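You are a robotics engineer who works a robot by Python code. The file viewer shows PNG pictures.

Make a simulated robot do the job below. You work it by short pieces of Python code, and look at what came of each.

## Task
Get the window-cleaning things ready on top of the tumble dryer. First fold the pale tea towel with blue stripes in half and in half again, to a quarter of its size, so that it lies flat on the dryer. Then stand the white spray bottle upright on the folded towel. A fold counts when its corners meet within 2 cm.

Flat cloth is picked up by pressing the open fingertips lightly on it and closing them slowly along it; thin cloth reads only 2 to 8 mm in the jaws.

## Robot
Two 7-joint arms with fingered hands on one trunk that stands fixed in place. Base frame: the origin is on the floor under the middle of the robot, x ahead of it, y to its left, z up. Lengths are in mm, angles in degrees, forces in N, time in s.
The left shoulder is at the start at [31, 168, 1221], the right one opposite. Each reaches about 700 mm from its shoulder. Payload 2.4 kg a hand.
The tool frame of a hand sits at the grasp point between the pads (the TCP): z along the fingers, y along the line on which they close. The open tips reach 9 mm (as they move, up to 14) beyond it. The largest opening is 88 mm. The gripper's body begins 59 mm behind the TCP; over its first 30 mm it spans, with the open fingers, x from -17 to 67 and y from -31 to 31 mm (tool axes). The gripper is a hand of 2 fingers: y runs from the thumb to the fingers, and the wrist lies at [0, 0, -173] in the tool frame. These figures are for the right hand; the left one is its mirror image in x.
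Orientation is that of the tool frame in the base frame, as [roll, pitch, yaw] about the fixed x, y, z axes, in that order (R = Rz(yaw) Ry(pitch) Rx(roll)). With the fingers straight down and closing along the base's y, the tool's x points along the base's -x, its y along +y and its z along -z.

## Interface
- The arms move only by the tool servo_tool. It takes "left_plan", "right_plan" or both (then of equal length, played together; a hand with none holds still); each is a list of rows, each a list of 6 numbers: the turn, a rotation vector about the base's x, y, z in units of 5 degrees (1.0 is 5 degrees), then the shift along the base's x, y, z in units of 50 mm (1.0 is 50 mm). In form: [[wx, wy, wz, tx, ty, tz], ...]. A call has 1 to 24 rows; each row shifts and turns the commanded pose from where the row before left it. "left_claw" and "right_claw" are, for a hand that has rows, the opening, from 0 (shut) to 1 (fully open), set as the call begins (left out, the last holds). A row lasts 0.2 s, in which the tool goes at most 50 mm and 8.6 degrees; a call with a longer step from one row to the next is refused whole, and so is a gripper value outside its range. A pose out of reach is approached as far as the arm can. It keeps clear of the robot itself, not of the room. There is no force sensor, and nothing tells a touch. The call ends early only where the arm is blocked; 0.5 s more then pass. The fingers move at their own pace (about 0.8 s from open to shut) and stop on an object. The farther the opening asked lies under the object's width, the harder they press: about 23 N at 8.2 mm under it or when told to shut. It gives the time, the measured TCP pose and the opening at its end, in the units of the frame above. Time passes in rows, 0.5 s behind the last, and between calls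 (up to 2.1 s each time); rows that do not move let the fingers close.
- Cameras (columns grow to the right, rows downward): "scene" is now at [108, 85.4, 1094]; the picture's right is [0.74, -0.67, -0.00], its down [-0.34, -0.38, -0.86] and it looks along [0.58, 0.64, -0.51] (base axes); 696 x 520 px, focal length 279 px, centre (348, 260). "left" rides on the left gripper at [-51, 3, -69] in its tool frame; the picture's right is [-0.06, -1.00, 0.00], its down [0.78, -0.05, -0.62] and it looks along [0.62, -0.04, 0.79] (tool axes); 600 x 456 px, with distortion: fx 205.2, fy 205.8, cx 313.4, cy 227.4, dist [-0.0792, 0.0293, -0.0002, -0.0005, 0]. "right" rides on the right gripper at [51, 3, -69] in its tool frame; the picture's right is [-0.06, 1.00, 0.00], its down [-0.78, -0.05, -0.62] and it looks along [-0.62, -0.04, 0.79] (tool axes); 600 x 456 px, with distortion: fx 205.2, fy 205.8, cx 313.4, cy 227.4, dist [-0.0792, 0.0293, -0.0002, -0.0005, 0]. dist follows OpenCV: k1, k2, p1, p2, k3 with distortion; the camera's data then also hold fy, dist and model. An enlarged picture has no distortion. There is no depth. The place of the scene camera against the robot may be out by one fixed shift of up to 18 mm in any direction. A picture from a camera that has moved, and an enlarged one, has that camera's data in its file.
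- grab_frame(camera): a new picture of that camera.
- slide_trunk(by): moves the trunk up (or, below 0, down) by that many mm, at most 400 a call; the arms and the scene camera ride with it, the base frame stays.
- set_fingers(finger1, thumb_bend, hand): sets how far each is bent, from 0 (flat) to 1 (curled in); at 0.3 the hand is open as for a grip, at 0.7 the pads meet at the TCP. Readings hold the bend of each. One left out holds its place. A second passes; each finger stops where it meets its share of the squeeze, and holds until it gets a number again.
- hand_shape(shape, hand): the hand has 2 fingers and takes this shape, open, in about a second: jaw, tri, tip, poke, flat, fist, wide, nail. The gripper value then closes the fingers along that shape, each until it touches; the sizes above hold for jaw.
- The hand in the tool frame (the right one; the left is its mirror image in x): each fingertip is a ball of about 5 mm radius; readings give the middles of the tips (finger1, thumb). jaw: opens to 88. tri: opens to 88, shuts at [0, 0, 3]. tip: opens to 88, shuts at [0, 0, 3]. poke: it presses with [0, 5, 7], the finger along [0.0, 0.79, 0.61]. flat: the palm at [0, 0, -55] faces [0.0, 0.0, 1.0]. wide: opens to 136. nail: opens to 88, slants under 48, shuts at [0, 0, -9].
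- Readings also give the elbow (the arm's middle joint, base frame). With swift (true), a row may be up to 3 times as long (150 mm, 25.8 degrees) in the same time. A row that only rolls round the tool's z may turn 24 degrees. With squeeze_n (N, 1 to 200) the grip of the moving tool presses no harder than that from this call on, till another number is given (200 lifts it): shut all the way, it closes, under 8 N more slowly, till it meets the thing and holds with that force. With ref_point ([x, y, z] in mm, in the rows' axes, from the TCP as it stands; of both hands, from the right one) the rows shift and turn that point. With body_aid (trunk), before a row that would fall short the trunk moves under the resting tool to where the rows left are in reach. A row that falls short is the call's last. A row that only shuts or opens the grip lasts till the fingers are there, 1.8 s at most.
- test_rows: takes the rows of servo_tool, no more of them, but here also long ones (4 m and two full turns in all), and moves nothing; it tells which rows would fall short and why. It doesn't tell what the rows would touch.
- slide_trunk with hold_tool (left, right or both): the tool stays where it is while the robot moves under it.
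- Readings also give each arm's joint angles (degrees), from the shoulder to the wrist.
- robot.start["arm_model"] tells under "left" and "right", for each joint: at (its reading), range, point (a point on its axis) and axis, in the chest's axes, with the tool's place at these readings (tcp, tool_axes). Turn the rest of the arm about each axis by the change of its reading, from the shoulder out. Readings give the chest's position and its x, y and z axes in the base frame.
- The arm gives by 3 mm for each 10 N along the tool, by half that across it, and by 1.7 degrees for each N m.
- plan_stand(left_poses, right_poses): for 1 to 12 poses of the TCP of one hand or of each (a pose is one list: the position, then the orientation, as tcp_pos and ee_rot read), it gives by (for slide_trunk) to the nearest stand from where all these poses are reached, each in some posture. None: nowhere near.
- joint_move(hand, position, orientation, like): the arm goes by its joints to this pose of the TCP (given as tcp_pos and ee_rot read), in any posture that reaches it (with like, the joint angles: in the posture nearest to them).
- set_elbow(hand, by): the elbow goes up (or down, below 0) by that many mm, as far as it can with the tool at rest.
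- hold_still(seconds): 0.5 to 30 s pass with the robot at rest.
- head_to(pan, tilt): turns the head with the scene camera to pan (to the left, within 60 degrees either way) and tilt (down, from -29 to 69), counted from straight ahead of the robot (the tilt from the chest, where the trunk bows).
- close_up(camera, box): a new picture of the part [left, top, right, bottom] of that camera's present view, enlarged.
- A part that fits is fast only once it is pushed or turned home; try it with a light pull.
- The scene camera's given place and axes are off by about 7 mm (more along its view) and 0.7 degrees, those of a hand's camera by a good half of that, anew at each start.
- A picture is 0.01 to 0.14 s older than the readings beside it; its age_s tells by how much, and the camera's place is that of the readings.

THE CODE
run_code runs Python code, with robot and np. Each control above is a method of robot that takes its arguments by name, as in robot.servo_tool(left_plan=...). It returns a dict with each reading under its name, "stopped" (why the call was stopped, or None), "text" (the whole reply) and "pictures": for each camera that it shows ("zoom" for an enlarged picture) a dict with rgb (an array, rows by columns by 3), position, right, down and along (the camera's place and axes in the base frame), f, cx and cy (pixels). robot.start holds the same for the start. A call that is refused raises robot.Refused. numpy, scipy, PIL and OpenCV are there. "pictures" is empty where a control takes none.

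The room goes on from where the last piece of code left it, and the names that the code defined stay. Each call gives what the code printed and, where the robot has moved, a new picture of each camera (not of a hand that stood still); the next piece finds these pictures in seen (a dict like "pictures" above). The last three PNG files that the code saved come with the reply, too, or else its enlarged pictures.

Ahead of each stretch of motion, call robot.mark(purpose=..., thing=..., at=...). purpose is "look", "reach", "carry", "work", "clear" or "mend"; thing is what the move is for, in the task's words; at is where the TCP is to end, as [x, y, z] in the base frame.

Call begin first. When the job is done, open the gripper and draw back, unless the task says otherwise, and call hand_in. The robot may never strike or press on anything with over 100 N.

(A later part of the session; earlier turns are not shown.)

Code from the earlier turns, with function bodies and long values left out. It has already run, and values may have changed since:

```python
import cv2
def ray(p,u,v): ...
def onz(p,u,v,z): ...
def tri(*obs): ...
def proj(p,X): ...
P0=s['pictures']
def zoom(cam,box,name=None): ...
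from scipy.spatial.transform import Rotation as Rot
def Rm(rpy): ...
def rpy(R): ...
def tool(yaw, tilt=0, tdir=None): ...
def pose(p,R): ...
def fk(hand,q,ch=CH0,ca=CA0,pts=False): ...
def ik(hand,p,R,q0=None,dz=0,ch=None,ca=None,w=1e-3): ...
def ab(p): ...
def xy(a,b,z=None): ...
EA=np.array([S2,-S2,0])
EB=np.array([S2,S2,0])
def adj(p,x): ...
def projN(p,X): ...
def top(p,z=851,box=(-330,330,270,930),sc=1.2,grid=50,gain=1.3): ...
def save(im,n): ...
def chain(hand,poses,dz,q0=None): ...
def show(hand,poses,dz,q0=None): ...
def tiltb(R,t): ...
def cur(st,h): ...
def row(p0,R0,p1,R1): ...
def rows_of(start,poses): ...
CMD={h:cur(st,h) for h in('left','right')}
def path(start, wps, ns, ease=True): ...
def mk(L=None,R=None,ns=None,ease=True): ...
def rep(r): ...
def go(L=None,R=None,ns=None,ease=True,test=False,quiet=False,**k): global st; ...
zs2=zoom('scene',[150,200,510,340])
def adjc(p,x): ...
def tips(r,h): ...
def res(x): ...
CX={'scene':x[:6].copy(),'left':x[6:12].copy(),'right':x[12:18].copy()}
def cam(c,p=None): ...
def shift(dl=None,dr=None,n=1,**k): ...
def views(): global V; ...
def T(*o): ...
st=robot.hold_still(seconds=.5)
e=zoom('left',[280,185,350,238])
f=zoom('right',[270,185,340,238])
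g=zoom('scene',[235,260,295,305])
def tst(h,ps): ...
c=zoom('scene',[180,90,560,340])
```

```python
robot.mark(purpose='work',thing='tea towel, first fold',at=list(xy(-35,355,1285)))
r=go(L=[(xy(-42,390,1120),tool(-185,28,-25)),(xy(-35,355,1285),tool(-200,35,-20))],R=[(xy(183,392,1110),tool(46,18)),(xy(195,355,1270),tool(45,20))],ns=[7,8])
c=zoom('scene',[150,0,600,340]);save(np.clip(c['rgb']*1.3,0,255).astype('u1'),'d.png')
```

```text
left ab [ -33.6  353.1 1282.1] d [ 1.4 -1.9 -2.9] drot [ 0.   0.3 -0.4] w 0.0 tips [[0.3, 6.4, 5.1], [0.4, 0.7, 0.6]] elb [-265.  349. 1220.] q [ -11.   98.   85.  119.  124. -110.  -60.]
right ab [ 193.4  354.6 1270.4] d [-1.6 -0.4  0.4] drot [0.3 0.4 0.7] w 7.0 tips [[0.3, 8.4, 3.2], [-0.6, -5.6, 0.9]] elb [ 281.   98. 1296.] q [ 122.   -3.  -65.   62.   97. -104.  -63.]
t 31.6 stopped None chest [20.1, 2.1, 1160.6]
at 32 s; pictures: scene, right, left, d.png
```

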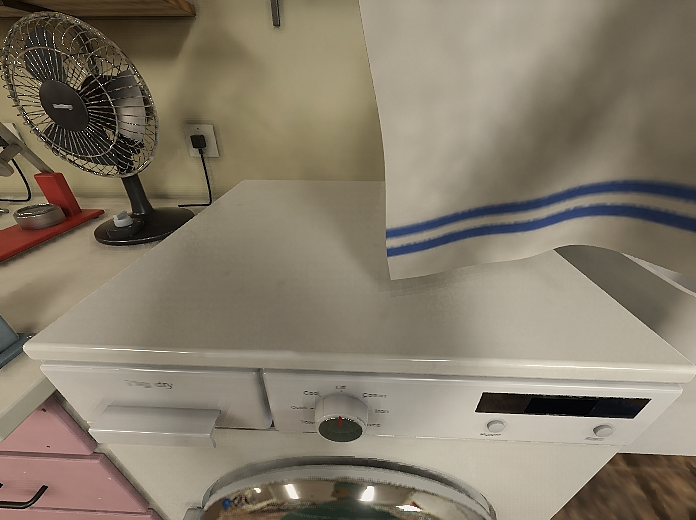

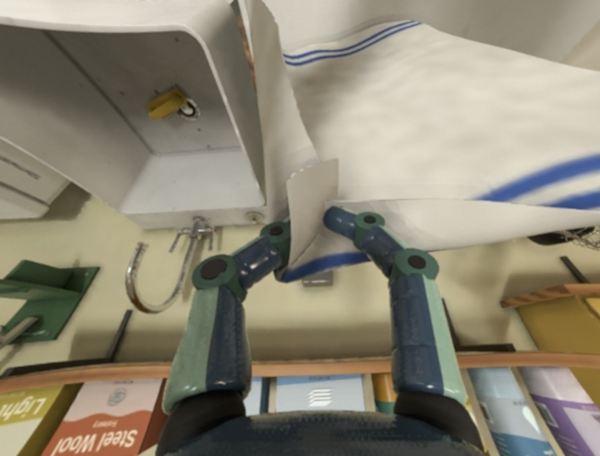

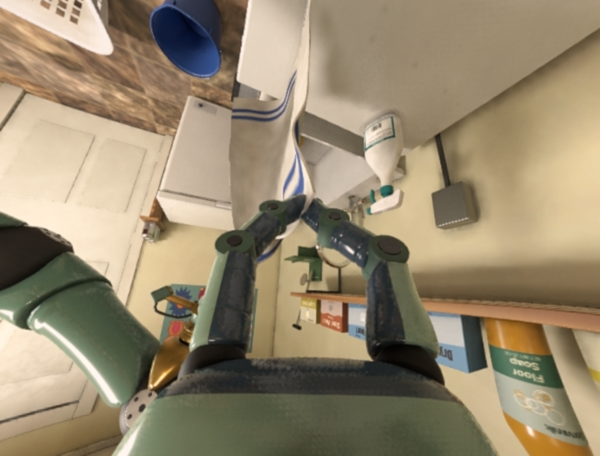

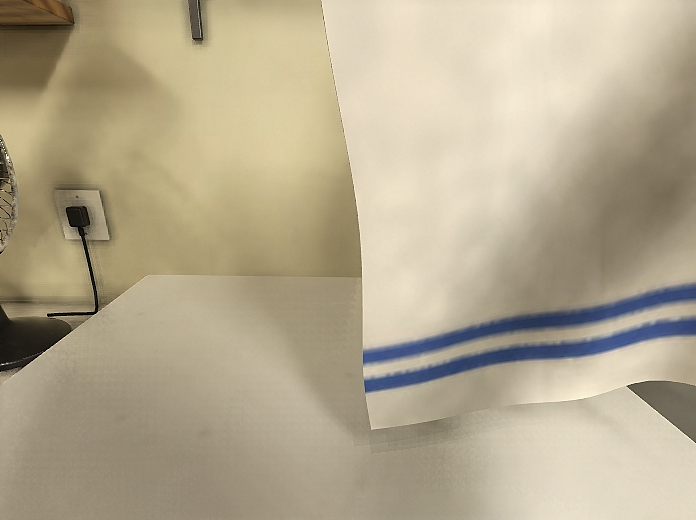

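```python
robot.mark(purpose='look',thing='hanging tea towel',at=list(CMD['left'][0]))
st=robot.head_to(pan=24,tilt=24)
print(st['text'][-400:])
F={c:robot.grab_frame(camera=c)['pictures'][c] for c in('scene','left','right')}
```

```text
right_shape: jaw
right_bend: [0.68, 0.68]
right_fingertips: [[0.3, 8.4, 3.2], [-0.6, -5.6, 0.9]]
right_joint angles: [122.0, -3.2, -65.2, 62.1, 97.2, -103.9, -63.0]
right_elbow: [267.7, -128.2, 1296.2]
trunk travel left (down, up): [-390.0, 460.0]
chest position: [20.2, 2.0, 1160.6]
chest axes: [[0.9975, -0.0001, -0.0703], [0.0, 1.0, -0.0018], [0.0703, 0.0018, 0.9975]]
head pan, tilt: [24.1, 24.1]
at 33 s; pictures: scene
```

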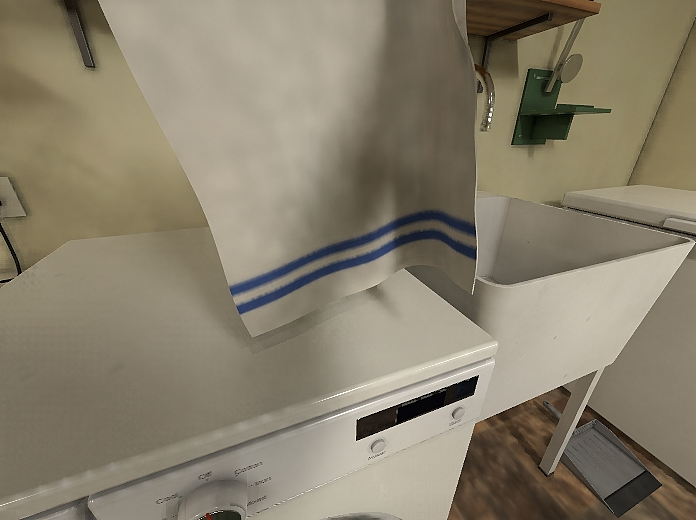

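```python
save(np.hstack([cv2.resize(F['left']['rgb'],None,fx=1.5,fy=1.5),cv2.resize(F['right']['rgb'],None,fx=1.5,fy=1.5)]),'h.png')
Fs,Fl,Fr=[cam(c,F[c]) for c in('scene','left','right')]
print('LL stripe outer',T((Fs,239,310),(Fr,417,23)))
print('LL corner',T((Fs,252,337),(Fr,409,20)))
print('LR corner',T((Fs,472,294),(Fl,232,97)))
print('LR stripe',T((Fs,476,255),(Fl,232,111)))
print('bend',T((Fs,432,233),(Fl,286,104),(Fr,285,56)))
```

```text
LL stripe outer (array([ 33.4, 377. , 908.6]), [4.1, 4.1])
LL corner (array([ 37.6, 379.2, 874.6]), [7.4, 7.4])
LR corner (array([253.5, 300.2, 928.8]), [11.8, 11.8])
LR stripe (array([254.5, 306.6, 965.3]), [10.7, 10.7])
bend (array([234.8, 394.5, 946.4]), [23.9, 17.6, 7.2])
at 33 s; pictures: h.png
```

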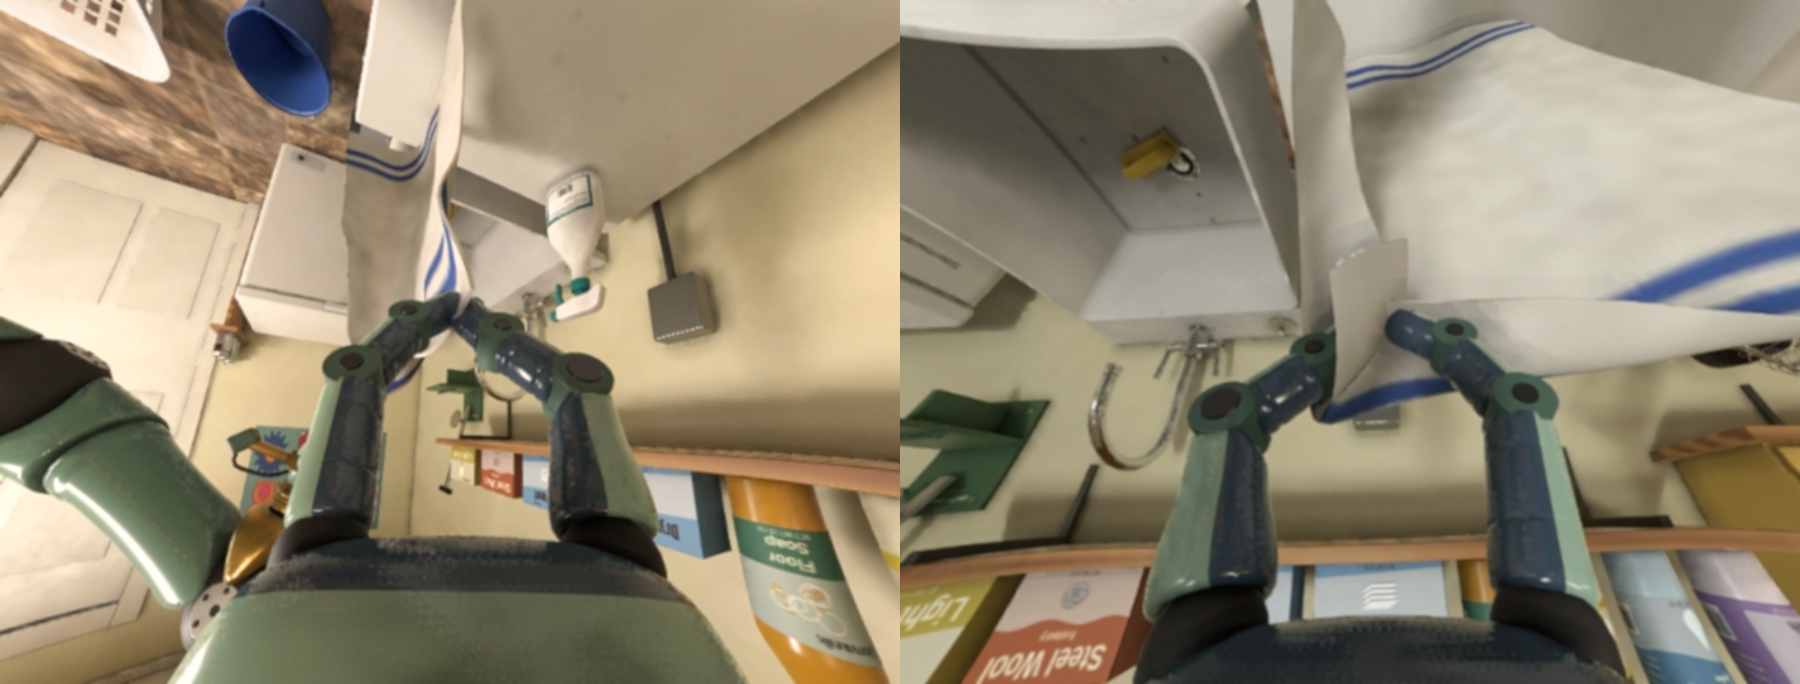

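```python
robot.mark(purpose='work',thing='tea towel, first fold',at=list(xy(-42,320,1282)))
r=go(L=[(xy(-42,320,1282),tool(-200,35,-20))],R=[(xy(190,322,1225),tool(45,15))],ns=[5])
F={c:robot.grab_frame(camera=c)['pictures'][c] for c in('scene','left','right')}
```

```text
left ab [ -39.2  317.8 1280.4] d [ 2.8 -2.2 -1.6] drot [-0.   0.2 -0.5] w 0.0 tips [[0.3, 6.4, 5.1], [0.4, 0.7, 0.6]] elb [-269.  340. 1224.] q [  -7.   98.   87.  124.  130. -111.  -53.]
right ab [ 188.6  320.7 1225.9] d [-1.4 -1.3  0.9] drot [0.5 0.3 0.5] w 7.6 tips [[-0.1, 13.2, 4.8], [-0.5, -2.6, 0.7]] elb [ 314.   85. 1285.] q [ 119.    4.  -71.   79.  104. -101.  -54.]
t 35.0 stopped None chest [19.6, 1.2, 1162.1]
at 35 s; pictures: scene, right, left
```

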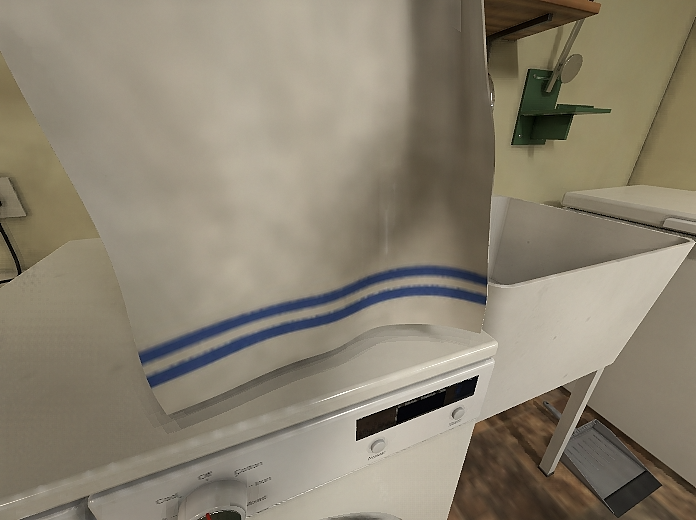

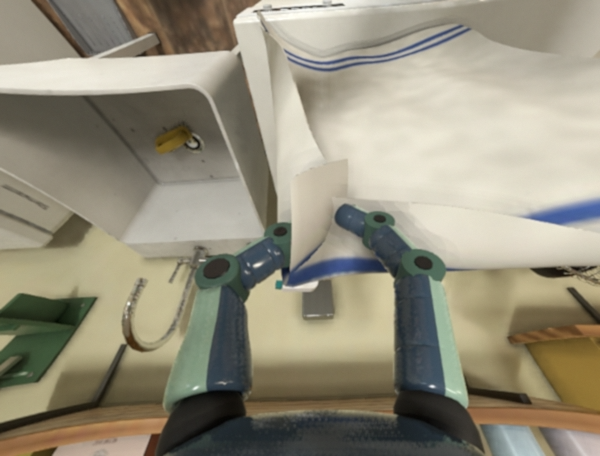

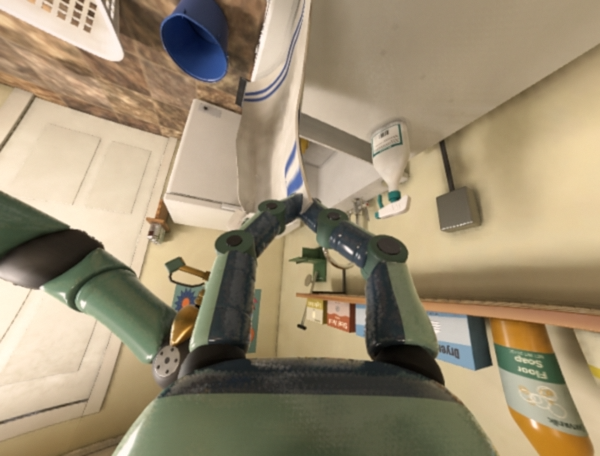

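```python
B0=np.array([zs2['right'],zs2['down'],zs2['along']]).T
SH=B0@CX['scene'][:3];print(SH)
def cam(c,p=None):
    p=seen[c] if p is None else p
    if c=='scene':
        q=adjc(p,np.r_[0,0,0,CX[c][3:]]);q['position']=q['position']+SH;return q
    return adjc(p,CX[c])
Fs,Fl,Fr=[cam(c,F[c]) for c in('scene','left','right')]
print('dryer FR corner',ab(onz(Fs,497,342,850)),'BL',ab(onz(Fs,69,240,850)),'earlier',ab(onz(cam('scene',P0['scene']),655,408,850)),ab(onz(cam('scene',P0['scene']),247,202,850)))
a=cam('right',zoom('right',[240,0,500,100]));b=cam('left',zoom('left',[200,0,360,130]));c=cam('scene',zoom('scene',[120,240,520,440]))
save(np.hstack([a['rgb'],b['rgb']]),'h.png');save(np.clip(c['rgb']*1.4,0,255).astype('u1'),'d.png')
```

```text
[-8.5  5.9 14.2]
dryer FR corner [295.5 297.  850. ] BL [-297.3  867.3  850. ] earlier [293.4 301.2 850. ] [-297.5  858.1  850. ]
at 38 s; pictures: h.png, d.png
```

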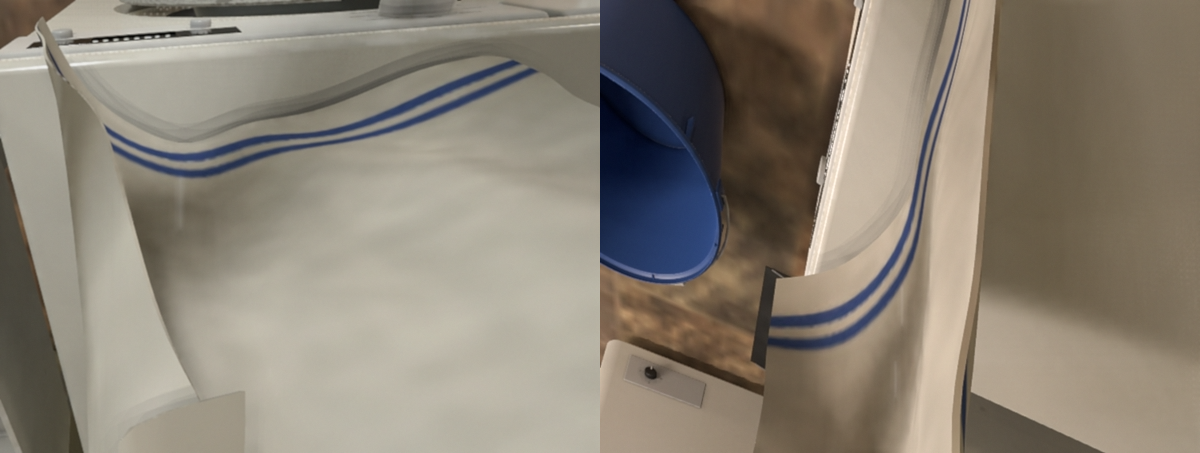

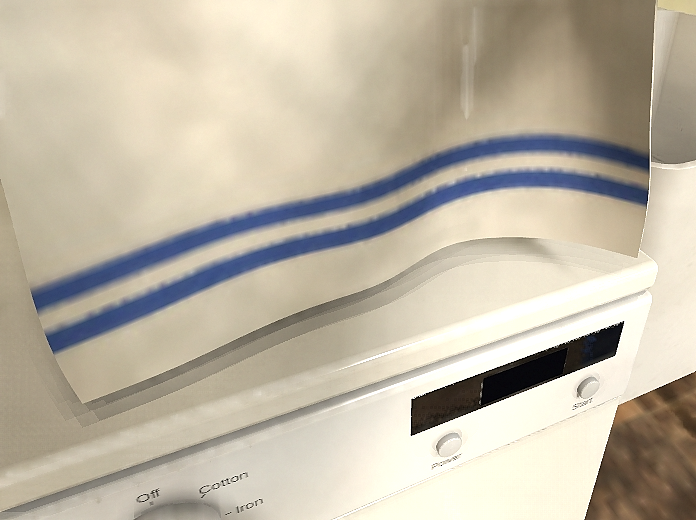

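```python
print('LL outer stripe',T((c,53,344),(a,516,62)),'inner',T((c,36,301),(a,535,71)))
print('LR corner',T((c,640,257),(b,177,279)),T((c,640,257),(a,43,17)),'outer stripe',T((c,645,196),(b,171,323)))
print('bend',T((c,520,178),(a,187,158)))
for nm,uv in dict(LL=(84,403)).items():
    for z_ in (855,865,875): print(nm,ab(onz(c,*uv,z_)))
```

```text
LL outer stripe (array([-24.2, 308.2, 901.5]), [1.8, 1.8]) inner (array([-24.7, 309.4, 923.1]), [1.9, 1.9])
LR corner (array([251. , 277.4, 883.3]), [1.6, 1.6]) (array([247.8, 275.9, 887.1]), [1.7, 1.7]) outer stripe (array([246.3, 278.9, 923.5]), [0.3, 0.3])
bend (array([180.5, 321.9, 931.4]), [17.0, 17.0])
LL [-24.  316.7 855. ]
LL [-20.3 307.7 865. ]
LL [-16.5 298.7 875. ]
at 38 s; pictures: none, as the robot has not moved
```

```python
for b_,t_ in((520,35),(530,40),(540,45),(550,50)):
    print(b_,t_,tst('right',[(xy(186,440,1115),tool(45,22)),(xy(186,b_,1005),tool(45,t_))]))
print(tst('left',[(xy(-42,450,1185),tool(-200,33,-20)),(xy(-42,560,1065),tool(-200,30,0))]))
robot.mark(purpose='work',thing='tea towel, first fold',at=list(xy(-42,455,1180)))
r=go(L=[(xy(-42,345,1272),tool(-200,35,-20)),(xy(-42,390,1243),tool(-200,35,-20)),(xy(-42,455,1180),tool(-200,33,-20))],
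     R=[(xy(181,337,1205),tool(45,15)),(xy(180,380,1174),tool(45,17)),(xy(180,440,1112),tool(45,22))],ns=[3,4,5])
```

```text
520 35 every row is in reach
530 40 every row is in reach
540 45 every row is in reach
550 50 every row is in reach
every row is in reach
left ab [ -39.7  450.8 1180.6] d [ 2.3 -4.2  0.6] drot [ 0.1 -0.  -0.3] w 0.0 tips [[0.3, 6.4, 5.1], [0.4, 0.7, 0.6]] elb [-286.  336. 1145.] q [ -26.   82.   76.  119.  104. -101.  -84.]
right ab [ 177.   438.9 1112.5] d [-3.  -1.1  0.5] drot [0.6 0.6 0.2] w 6.6 tips [[0.2, 11.3, 4.2], [-0.5, -2.6, 0.7]] elb [ 270.  145. 1222.] q [106. -11. -80.  60.  87. -82. -62.]
t 41.0 stopped None chest [20.4, 3.2, 1161.5]
at 41 s; pictures: scene, right, left
```

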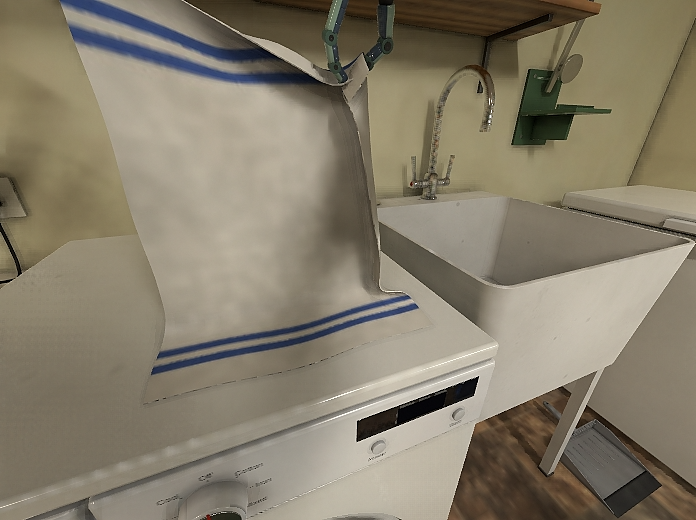

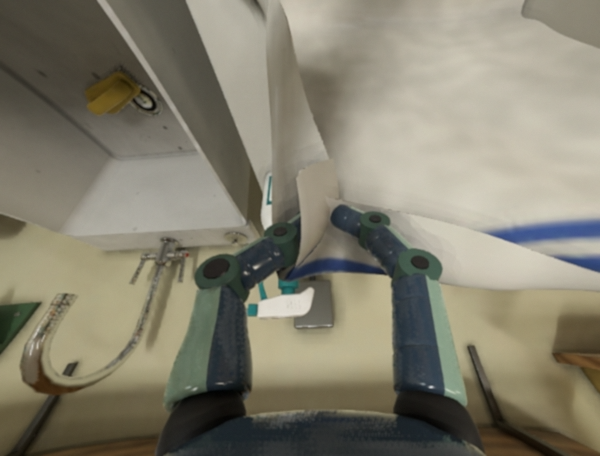

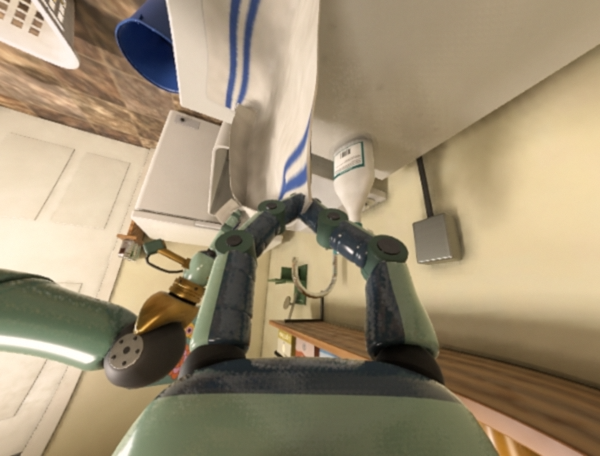

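```python
c=cam('scene',zoom('scene',[120,220,470,430]))
save(top(c,box=(-120,320,280,560),sc=2.5),'t.png');save(np.clip(c['rgb']*1.3,0,255).astype('u1'),'d.png')
```

```text
at 42 s; pictures: t.png, d.png
```

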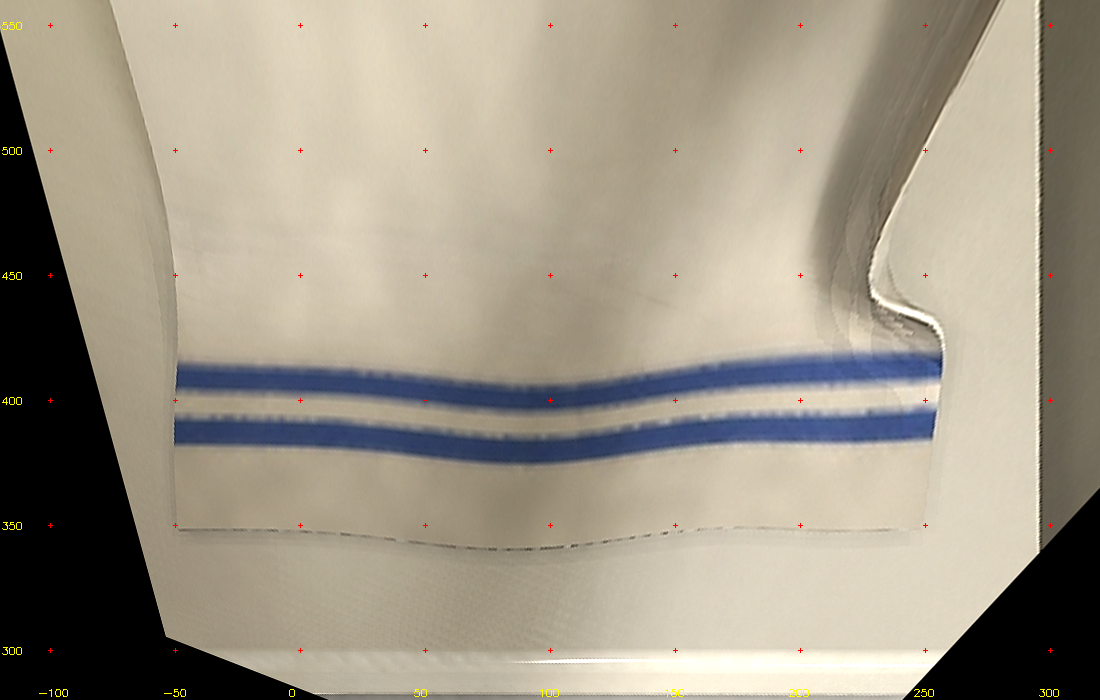

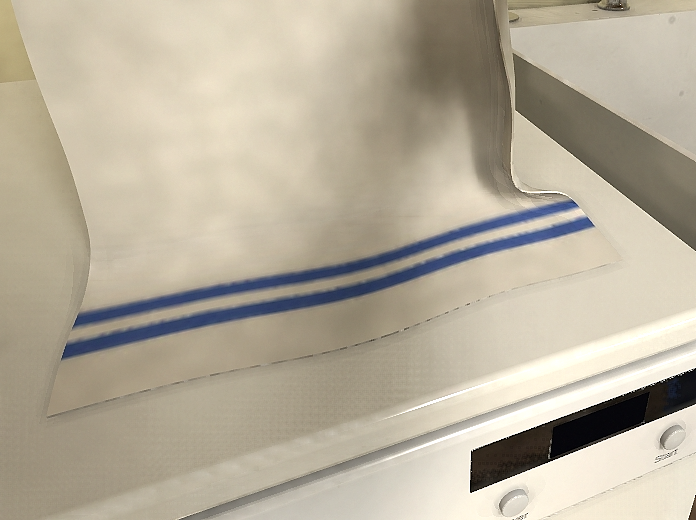

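```python
robot.mark(purpose='work',thing='tea towel, first fold',at=list(xy(-32,440,965)))
r=go(L=[(xy(-42,575,1062),tool(-200,30,-5)),(xy(-38,545,1040),tool(-200,30,-5)),(xy(-30,450,975),tool(-205,28,10))],
     R=[(xy(182,549,1002),tool(45,50)),(xy(187,530,992),tool(45,42)),(xy(199,455,950),tool(45,22))],ns=[9,3,7])
c=cam('scene',zoom('scene',[100,130,470,430]));save(np.clip(c['rgb']*1.3,0,255).astype('u1'),'d.png')
```

```text
TEST: right hand would fall short: row 5 (row 5: joint 2 at its end (1 is at the shoulder); short by 4.0 mm and 1.0 degrees; another posture of the arm reaches the last pose; with body_aid the robot looks for a place from which the rows are in reach)
left fingertips at the last pose, as now bent (base frame): [[296.0, 332.0, 969.0], [296.0, 337.0, 974.0]]
right fingertips at the last pose, as now bent (base frame): [[455.0, 189.0, 946.0], [464.0, 178.0, 949.0]]
at 42 s; pictures: scene, d.png
```

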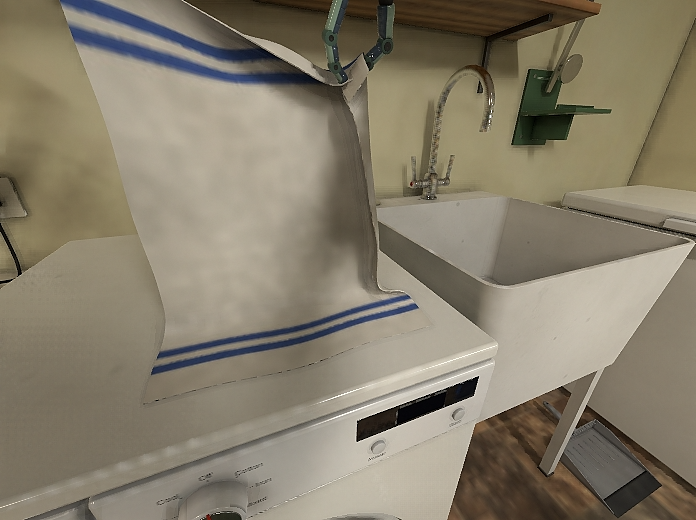

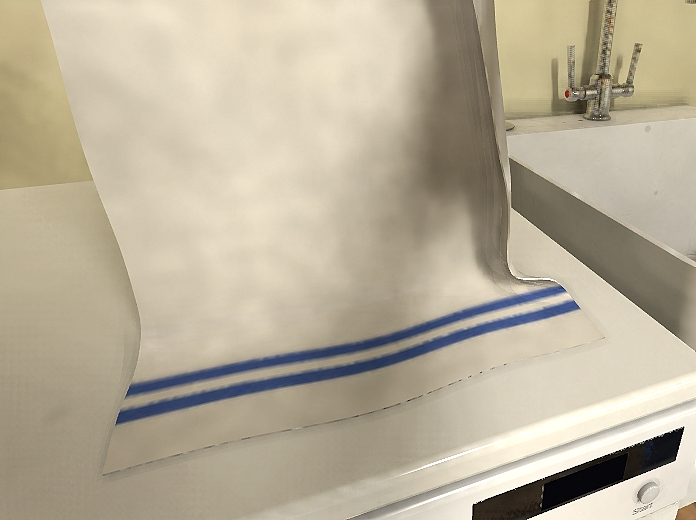

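```python
r=go(L=[(xy(-42,505,1132),tool(-200,32,-14)),(xy(-42,575,1062),tool(-200,30,-5)),(xy(-38,545,1045),tool(-200,30,-5)),(xy(-30,450,992),tool(-205,28,10))],
     R=[(xy(181,484,1068),tool(45,38)),(xy(182,547,1002),tool(45,52)),(xy(186,528,997),tool(45,45)),(xy(198,455,962),tool(45,25))],ns=[4,5,3,7])
c=cam('scene',zoom('scene',[100,130,470,430]));save(np.clip(c['rgb']*1.3,0,255).astype('u1'),'d.png')
```

```text
left ab [-28.4 448.4 992.6] d [ 1.6 -1.6  0.6] drot [-0.4 -0.  -0.4] w 0.0 tips [[0.3, 6.4, 5.1], [0.4, 0.7, 0.6]] elb [-310.  299. 1103.] q [-46.  70.  54. 139.  65. -79. -84.]
right ab [196.6 453.7 961.8] d [-1.4 -1.3 -0.2] drot [0.5 0.2 0.5] w 5.9 tips [[0.2, 9.6, 3.7], [-0.5, -2.6, 0.7]] elb [ 283.  138. 1140.] q [ 89.  -8. -92.  62.  75. -64. -61.]
t 46.4 stopped None chest [20.1, 2.8, 1161.9]
at 47 s; pictures: scene, right, left, d.png
```

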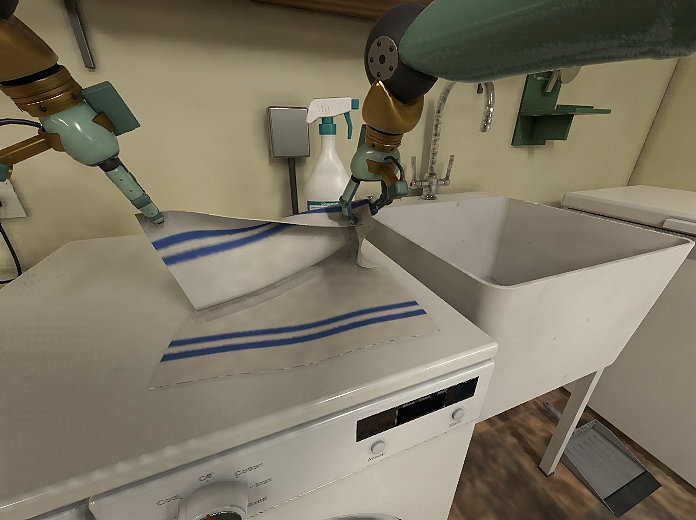

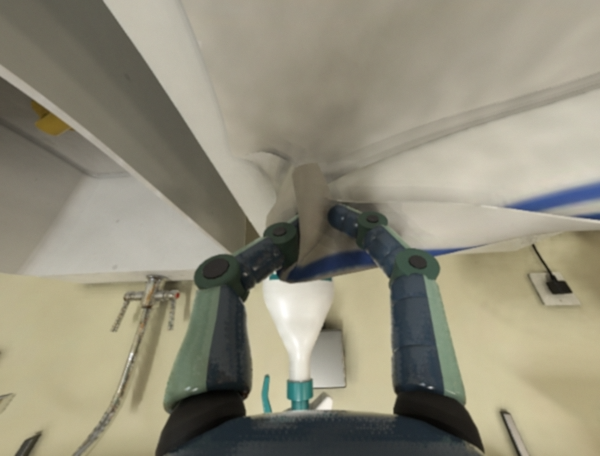

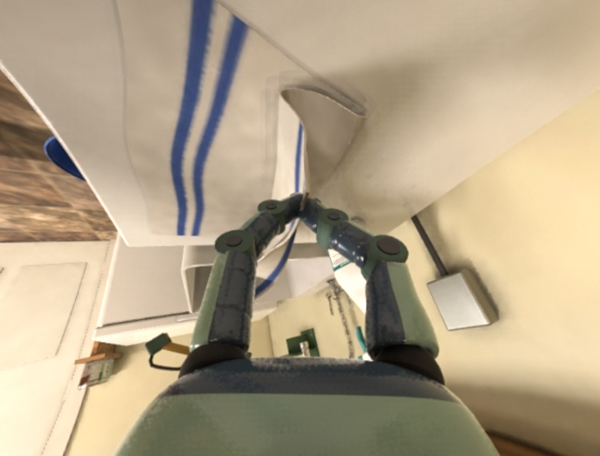

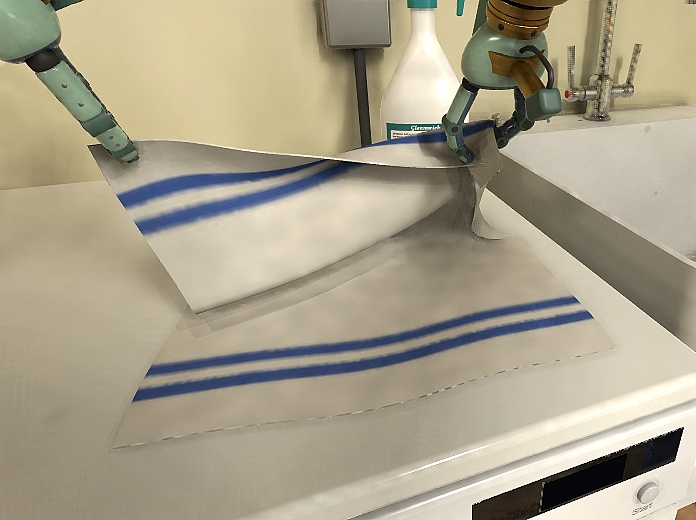

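```python
save(top(c,box=(-120,320,280,620),sc=2.3),'t.png')
d=zoom('scene',[320,180,420,290]);e=zoom('right',[190,110,400,300]);f=zoom('left',[130,150,340,320])
save(np.clip(d['rgb']*1.3,0,255).astype('u1'),'d.png');save(np.hstack([e['rgb'],f['rgb']]),'h.png')
print(ab(onz(c,113,448,851)),ab(onz(c,614,348,851)))
print('left crease',ab(onz(cam('left'),366,115,853)))
```

```text
[-47.9 364.9 851. ] [247.5 337.  851. ]
left crease [-16.4 556.  853. ]
at 47 s; pictures: t.png, d.png, h.png
```

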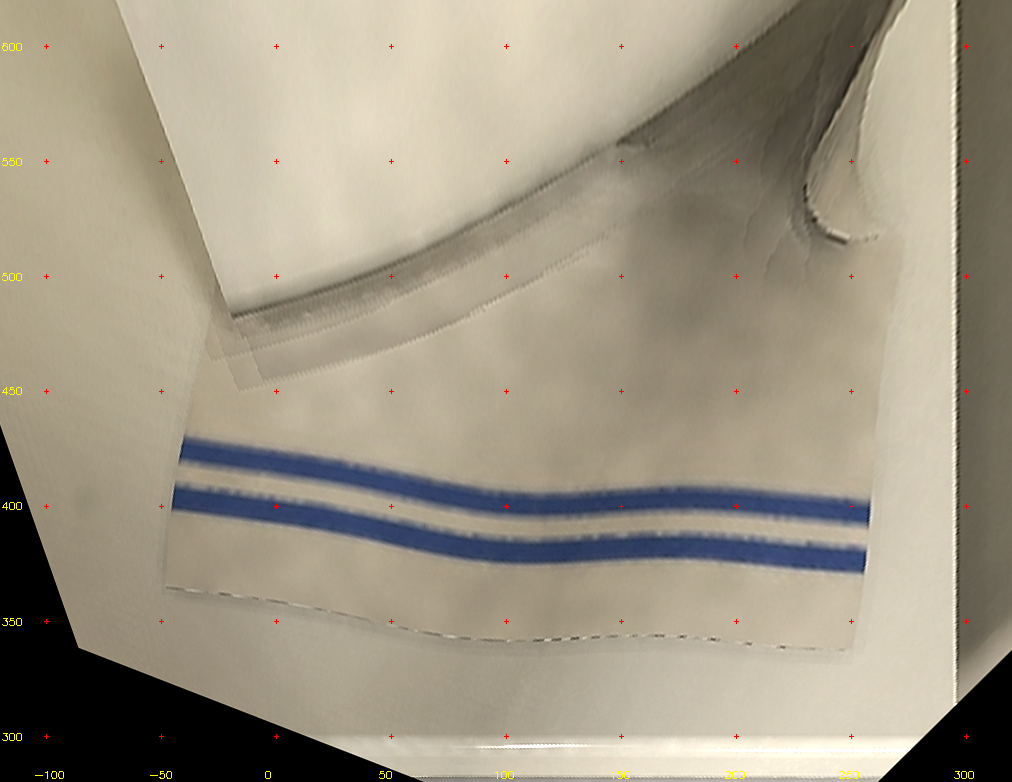

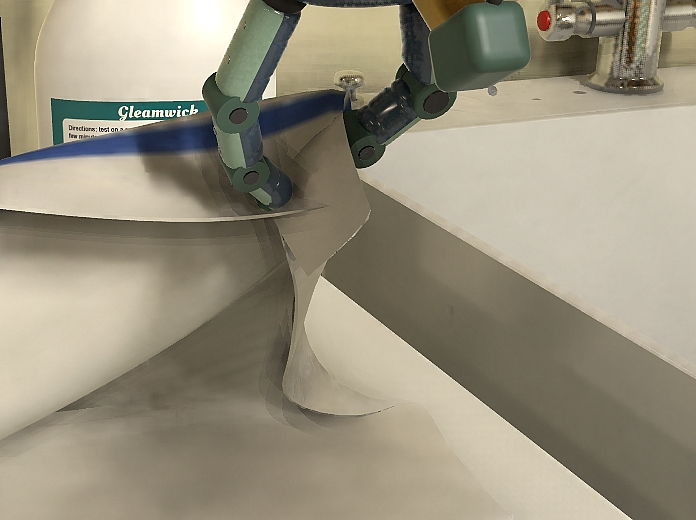

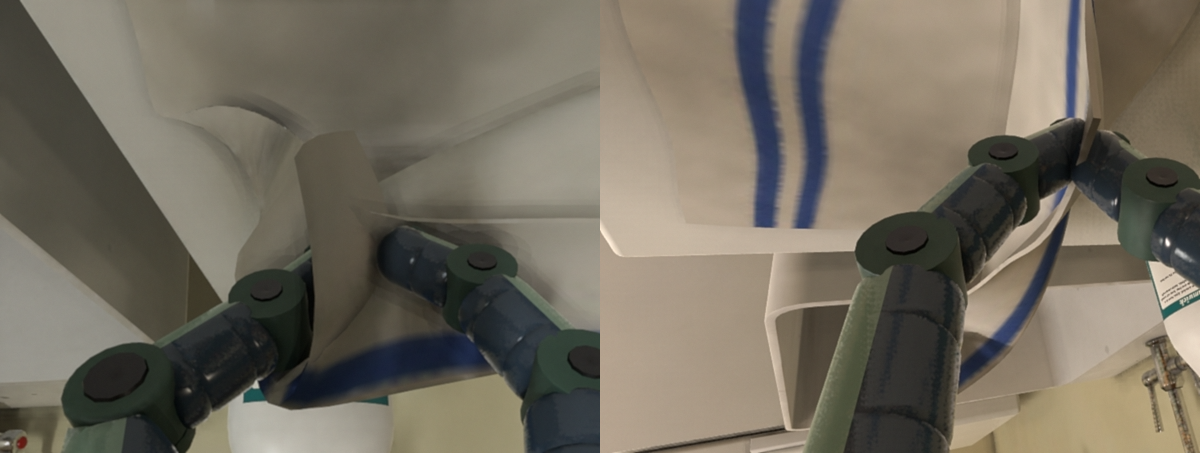

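```python
g=cam('left',zoom('left',[230,30,400,230]));save(g['rgb'],'d.png')
print('kink',T((cam('left'),282,92),(c,195,313)))
print('corner',T((cam('left'),306,196),(c,89,145)))
print('R kink',T((cam('right',e),275,113),(cam('scene',d),290,400)),T((cam('right',e),158,115),(cam('scene',d),425,403)))
print('R point',T((cam('right',e),297,150),(cam('scene',d),308,274)))
```

```text
kink (array([-14.9, 460.1, 865. ]), [0.2, 0.2])
corner (array([-38.7, 439.1, 992. ]), [0.8, 0.8])
R kink (array([221.1, 513.1, 862.1]), [1.2, 1.2]) (array([275.3, 520.5, 848.9]), [2.5, 2.5])
R point (array([204.1, 462.3, 928.3]), [1.6, 1.6])
at 47 s; pictures: d.png
```

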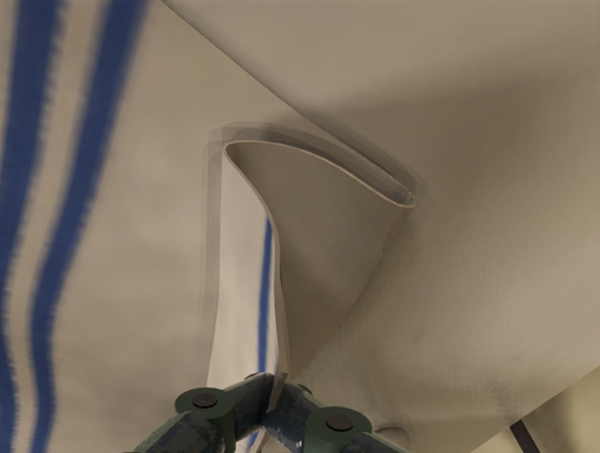

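```python
robot.mark(purpose='work',thing='tea towel, first fold',at=list(xy(0,612,1036)))
r=go(L=[(xy(-18,515,1068),tool(-203,28,0)),(xy(-8,575,1086),tool(-200,28,-5)),(xy(-2,615,1034),tool(-200,28,-5))],
     R=[(xy(203,500,1012),tool(42,42)),(xy(209,545,1016),tool(40,54)),(xy(212,560,968),tool(40,58))],ns=[5,4,4])
c=cam('scene',zoom('scene',[100,130,470,430]));save(np.clip(c['rgb']*1.3,0,255).astype('u1'),'d.png')
save(top(c,box=(-120,320,280,660),sc=2.2),'t.png')
```

```text
left ab [  -0.1  612.6 1034.5] d [ 1.9 -2.4  0.5] drot [-0.2  0.  -0.6] w 0.0 tips [[1.0, 7.6, 5.5], [0.4, 0.7, 0.6]] elb [-234.  376. 1189.] q [ -47.   99.   50.   88.   96.  -61. -106.]
right ab [210.1 560.5 968.8] d [-1.9  0.5  0.8] drot [0.1 0.1 0.7] w 5.8 tips [[0.0, 8.6, 3.9], [-0.5, -2.6, 0.7]] elb [ 214.  163. 1106.] q [ 80. -23. -92.  32.  52. -27. -56.]
t 49.8 stopped None chest [20.9, 3.5, 1161.9]
at 50 s; pictures: scene, right, left, d.png, t.png
```

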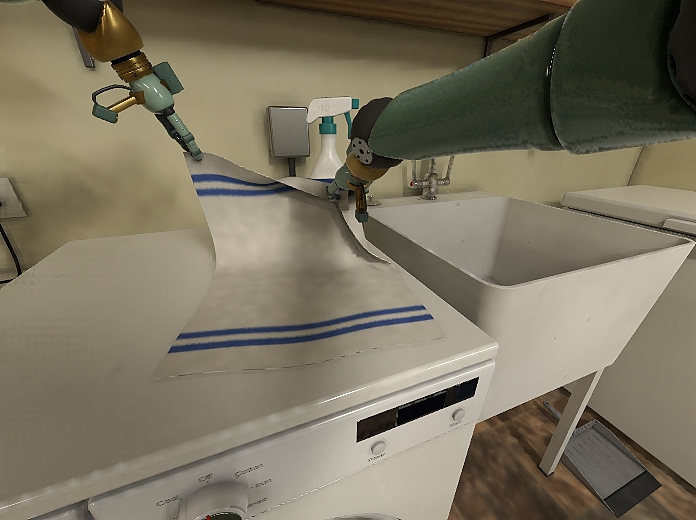

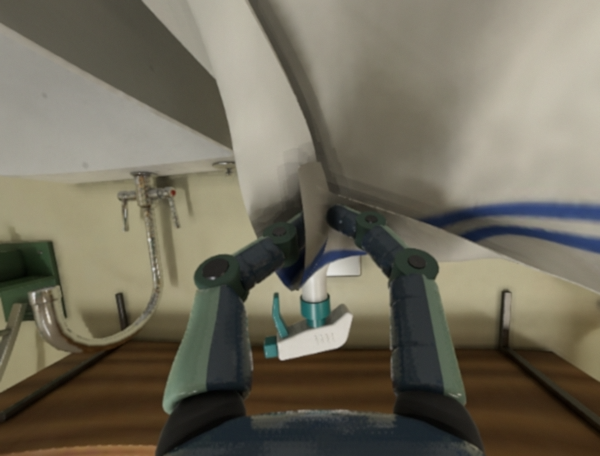

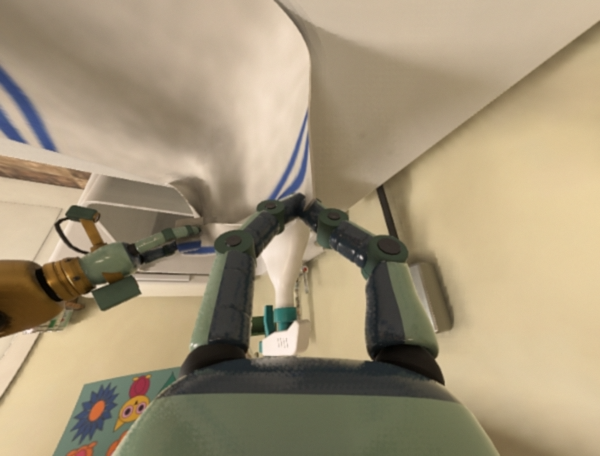

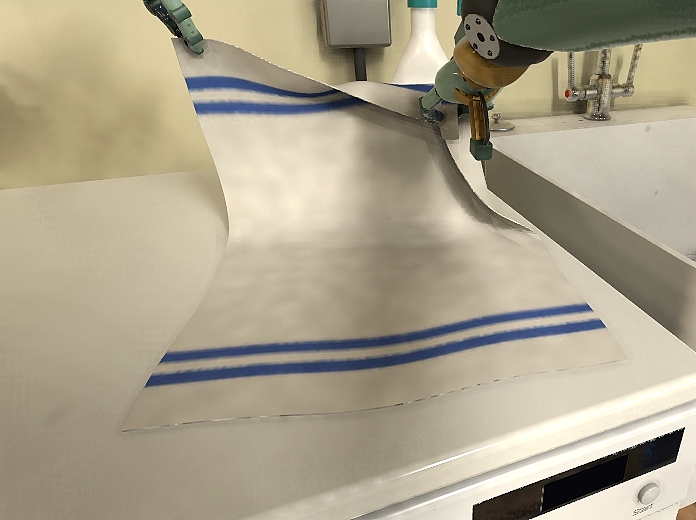

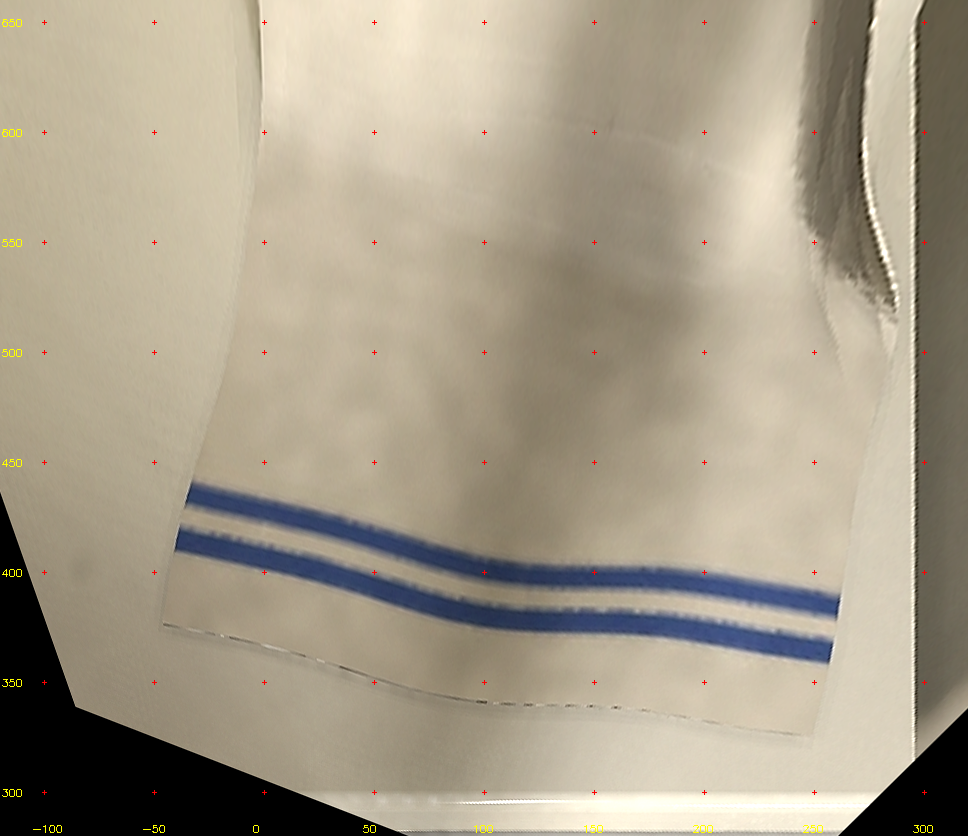

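```python
def roll(R,deg): return Rot.from_rotvec(-EB*np.radians(deg)).as_matrix()@R   # + : fingers toward +a
print(roll(tool(45),30)[:,2]@EA)
Lw=[(xy(0,612,1030),tool(-200,28,-5)),(xy(-6,560,1010),tool(-205,28,-5)),(xy(-16,470,960),tool(-212,22,-10))]
Rw=[(xy(209,553,938),tool(40,60)),(xy(218,512,945),tool(38,46)),(xy(211,432,935),roll(tool(38,22),18))]
robot.mark(purpose='work',thing='tea towel, first fold',at=list(Lw[-1][0]))
r=go(L=Lw,R=Rw,ns=[3,4,6])
if r:
    c=cam('scene',zoom('scene',[100,130,470,430]));save(np.clip(c['rgb']*1.3,0,255).astype('u1'),'d.png')
    save(top(c,box=(-120,320,280,660),sc=2.2),'t.png')
```

```text
0.5000000000000001
left ab [-14.3 467.7 959.7] d [ 1.7 -2.3 -0.3] drot [-0.4 -0.2 -0.3] w 0.0 tips [[1.0, 7.6, 5.5], [0.4, 0.7, 0.6]] elb [-298.  321. 1120.] q [-46.  77.  46. 126.  75. -70. -95.]
right ab [208.7 430.4 937. ] d [-2.3 -1.6  2. ] drot [0.7 0.3 0.5] w 6.1 tips [[-0.8, 12.3, 4.6], [0.2, -2.2, -0.3]] elb [ 275.  144. 1127.] q [ 87. -11. -98.  69.  56. -75. -46.]
t 53.0 stopped None chest [20.2, 3.1, 1161.9]
at 53 s; pictures: scene, right, left, d.png, t.png
```

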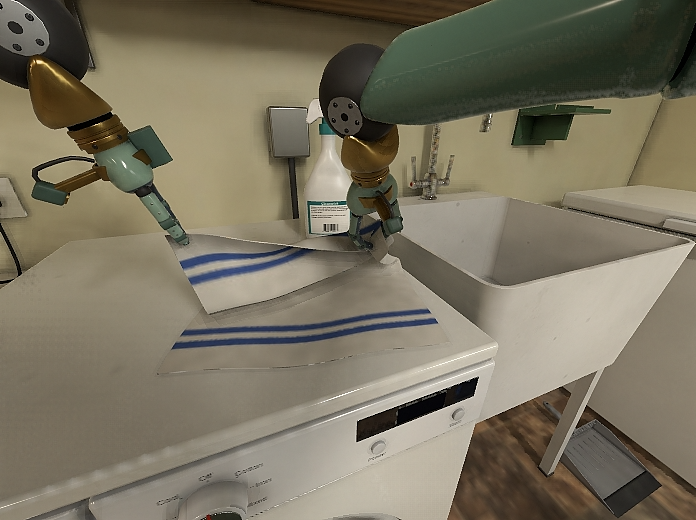

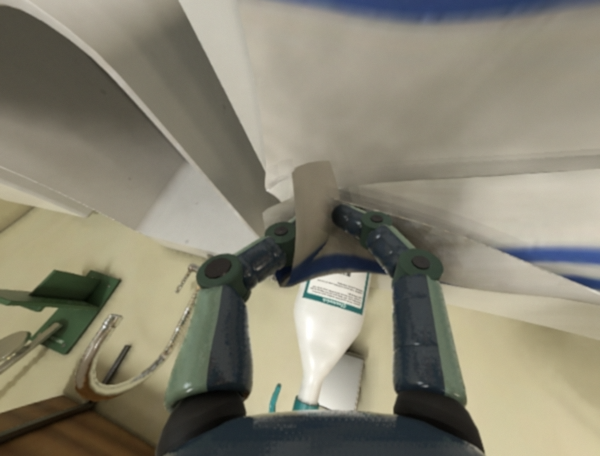

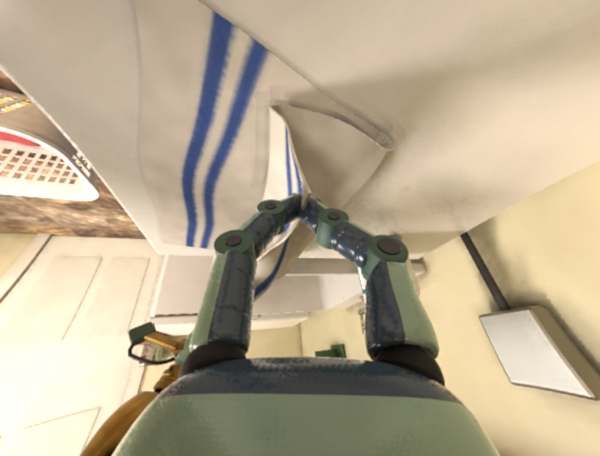

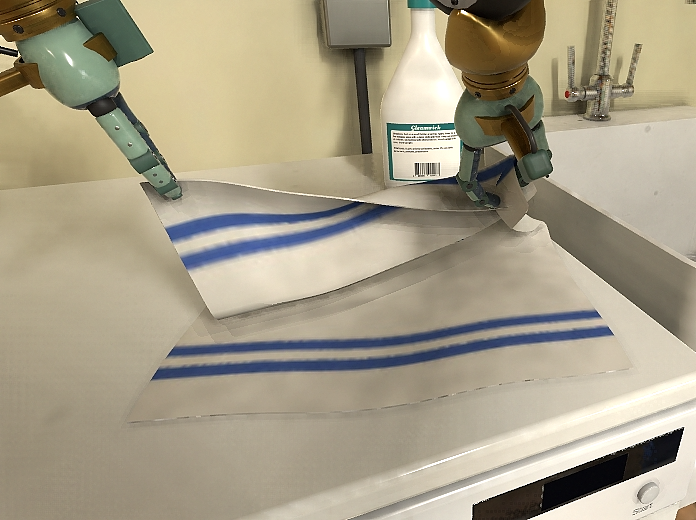

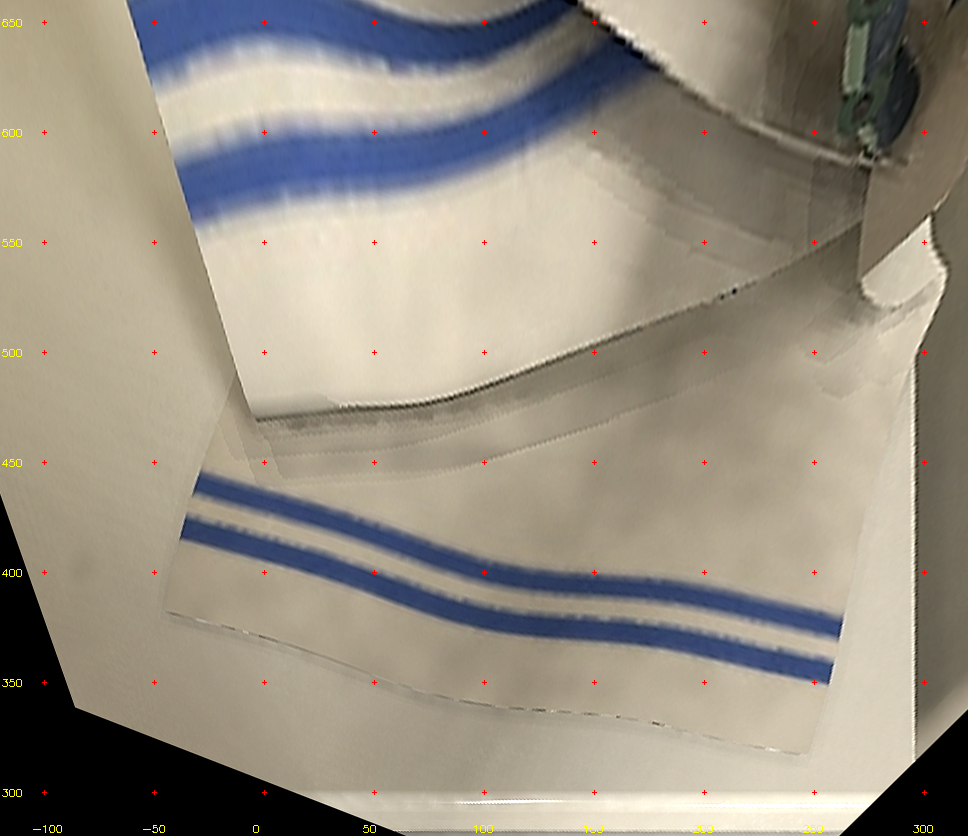

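```python
g=cam('left',zoom('left',[240,60,420,220]));e=cam('right',zoom('right',[220,130,400,300]));d=cam('scene',zoom('scene',[340,200,440,300]))
save(np.hstack([g['rgb'],e['rgb']]),'h.png');save(np.clip(d['rgb']*1.3,0,255).astype('u1'),'d.png')
print('kink',T((cam('left'),273,107),(c,216,319)))
for z_ in(853,858,865):print('left crease',ab(onz(cam('left'),392,147,z_)))
```

```text
kink (array([ -1.6, 452.7, 861.7]), [0.0, 0.0])
left crease [ 13.5 570.4 853. ]
left crease [ 10.5 566.3 858. ]
left crease [  6.3 560.4 865. ]
at 53 s; pictures: h.png, d.png
```

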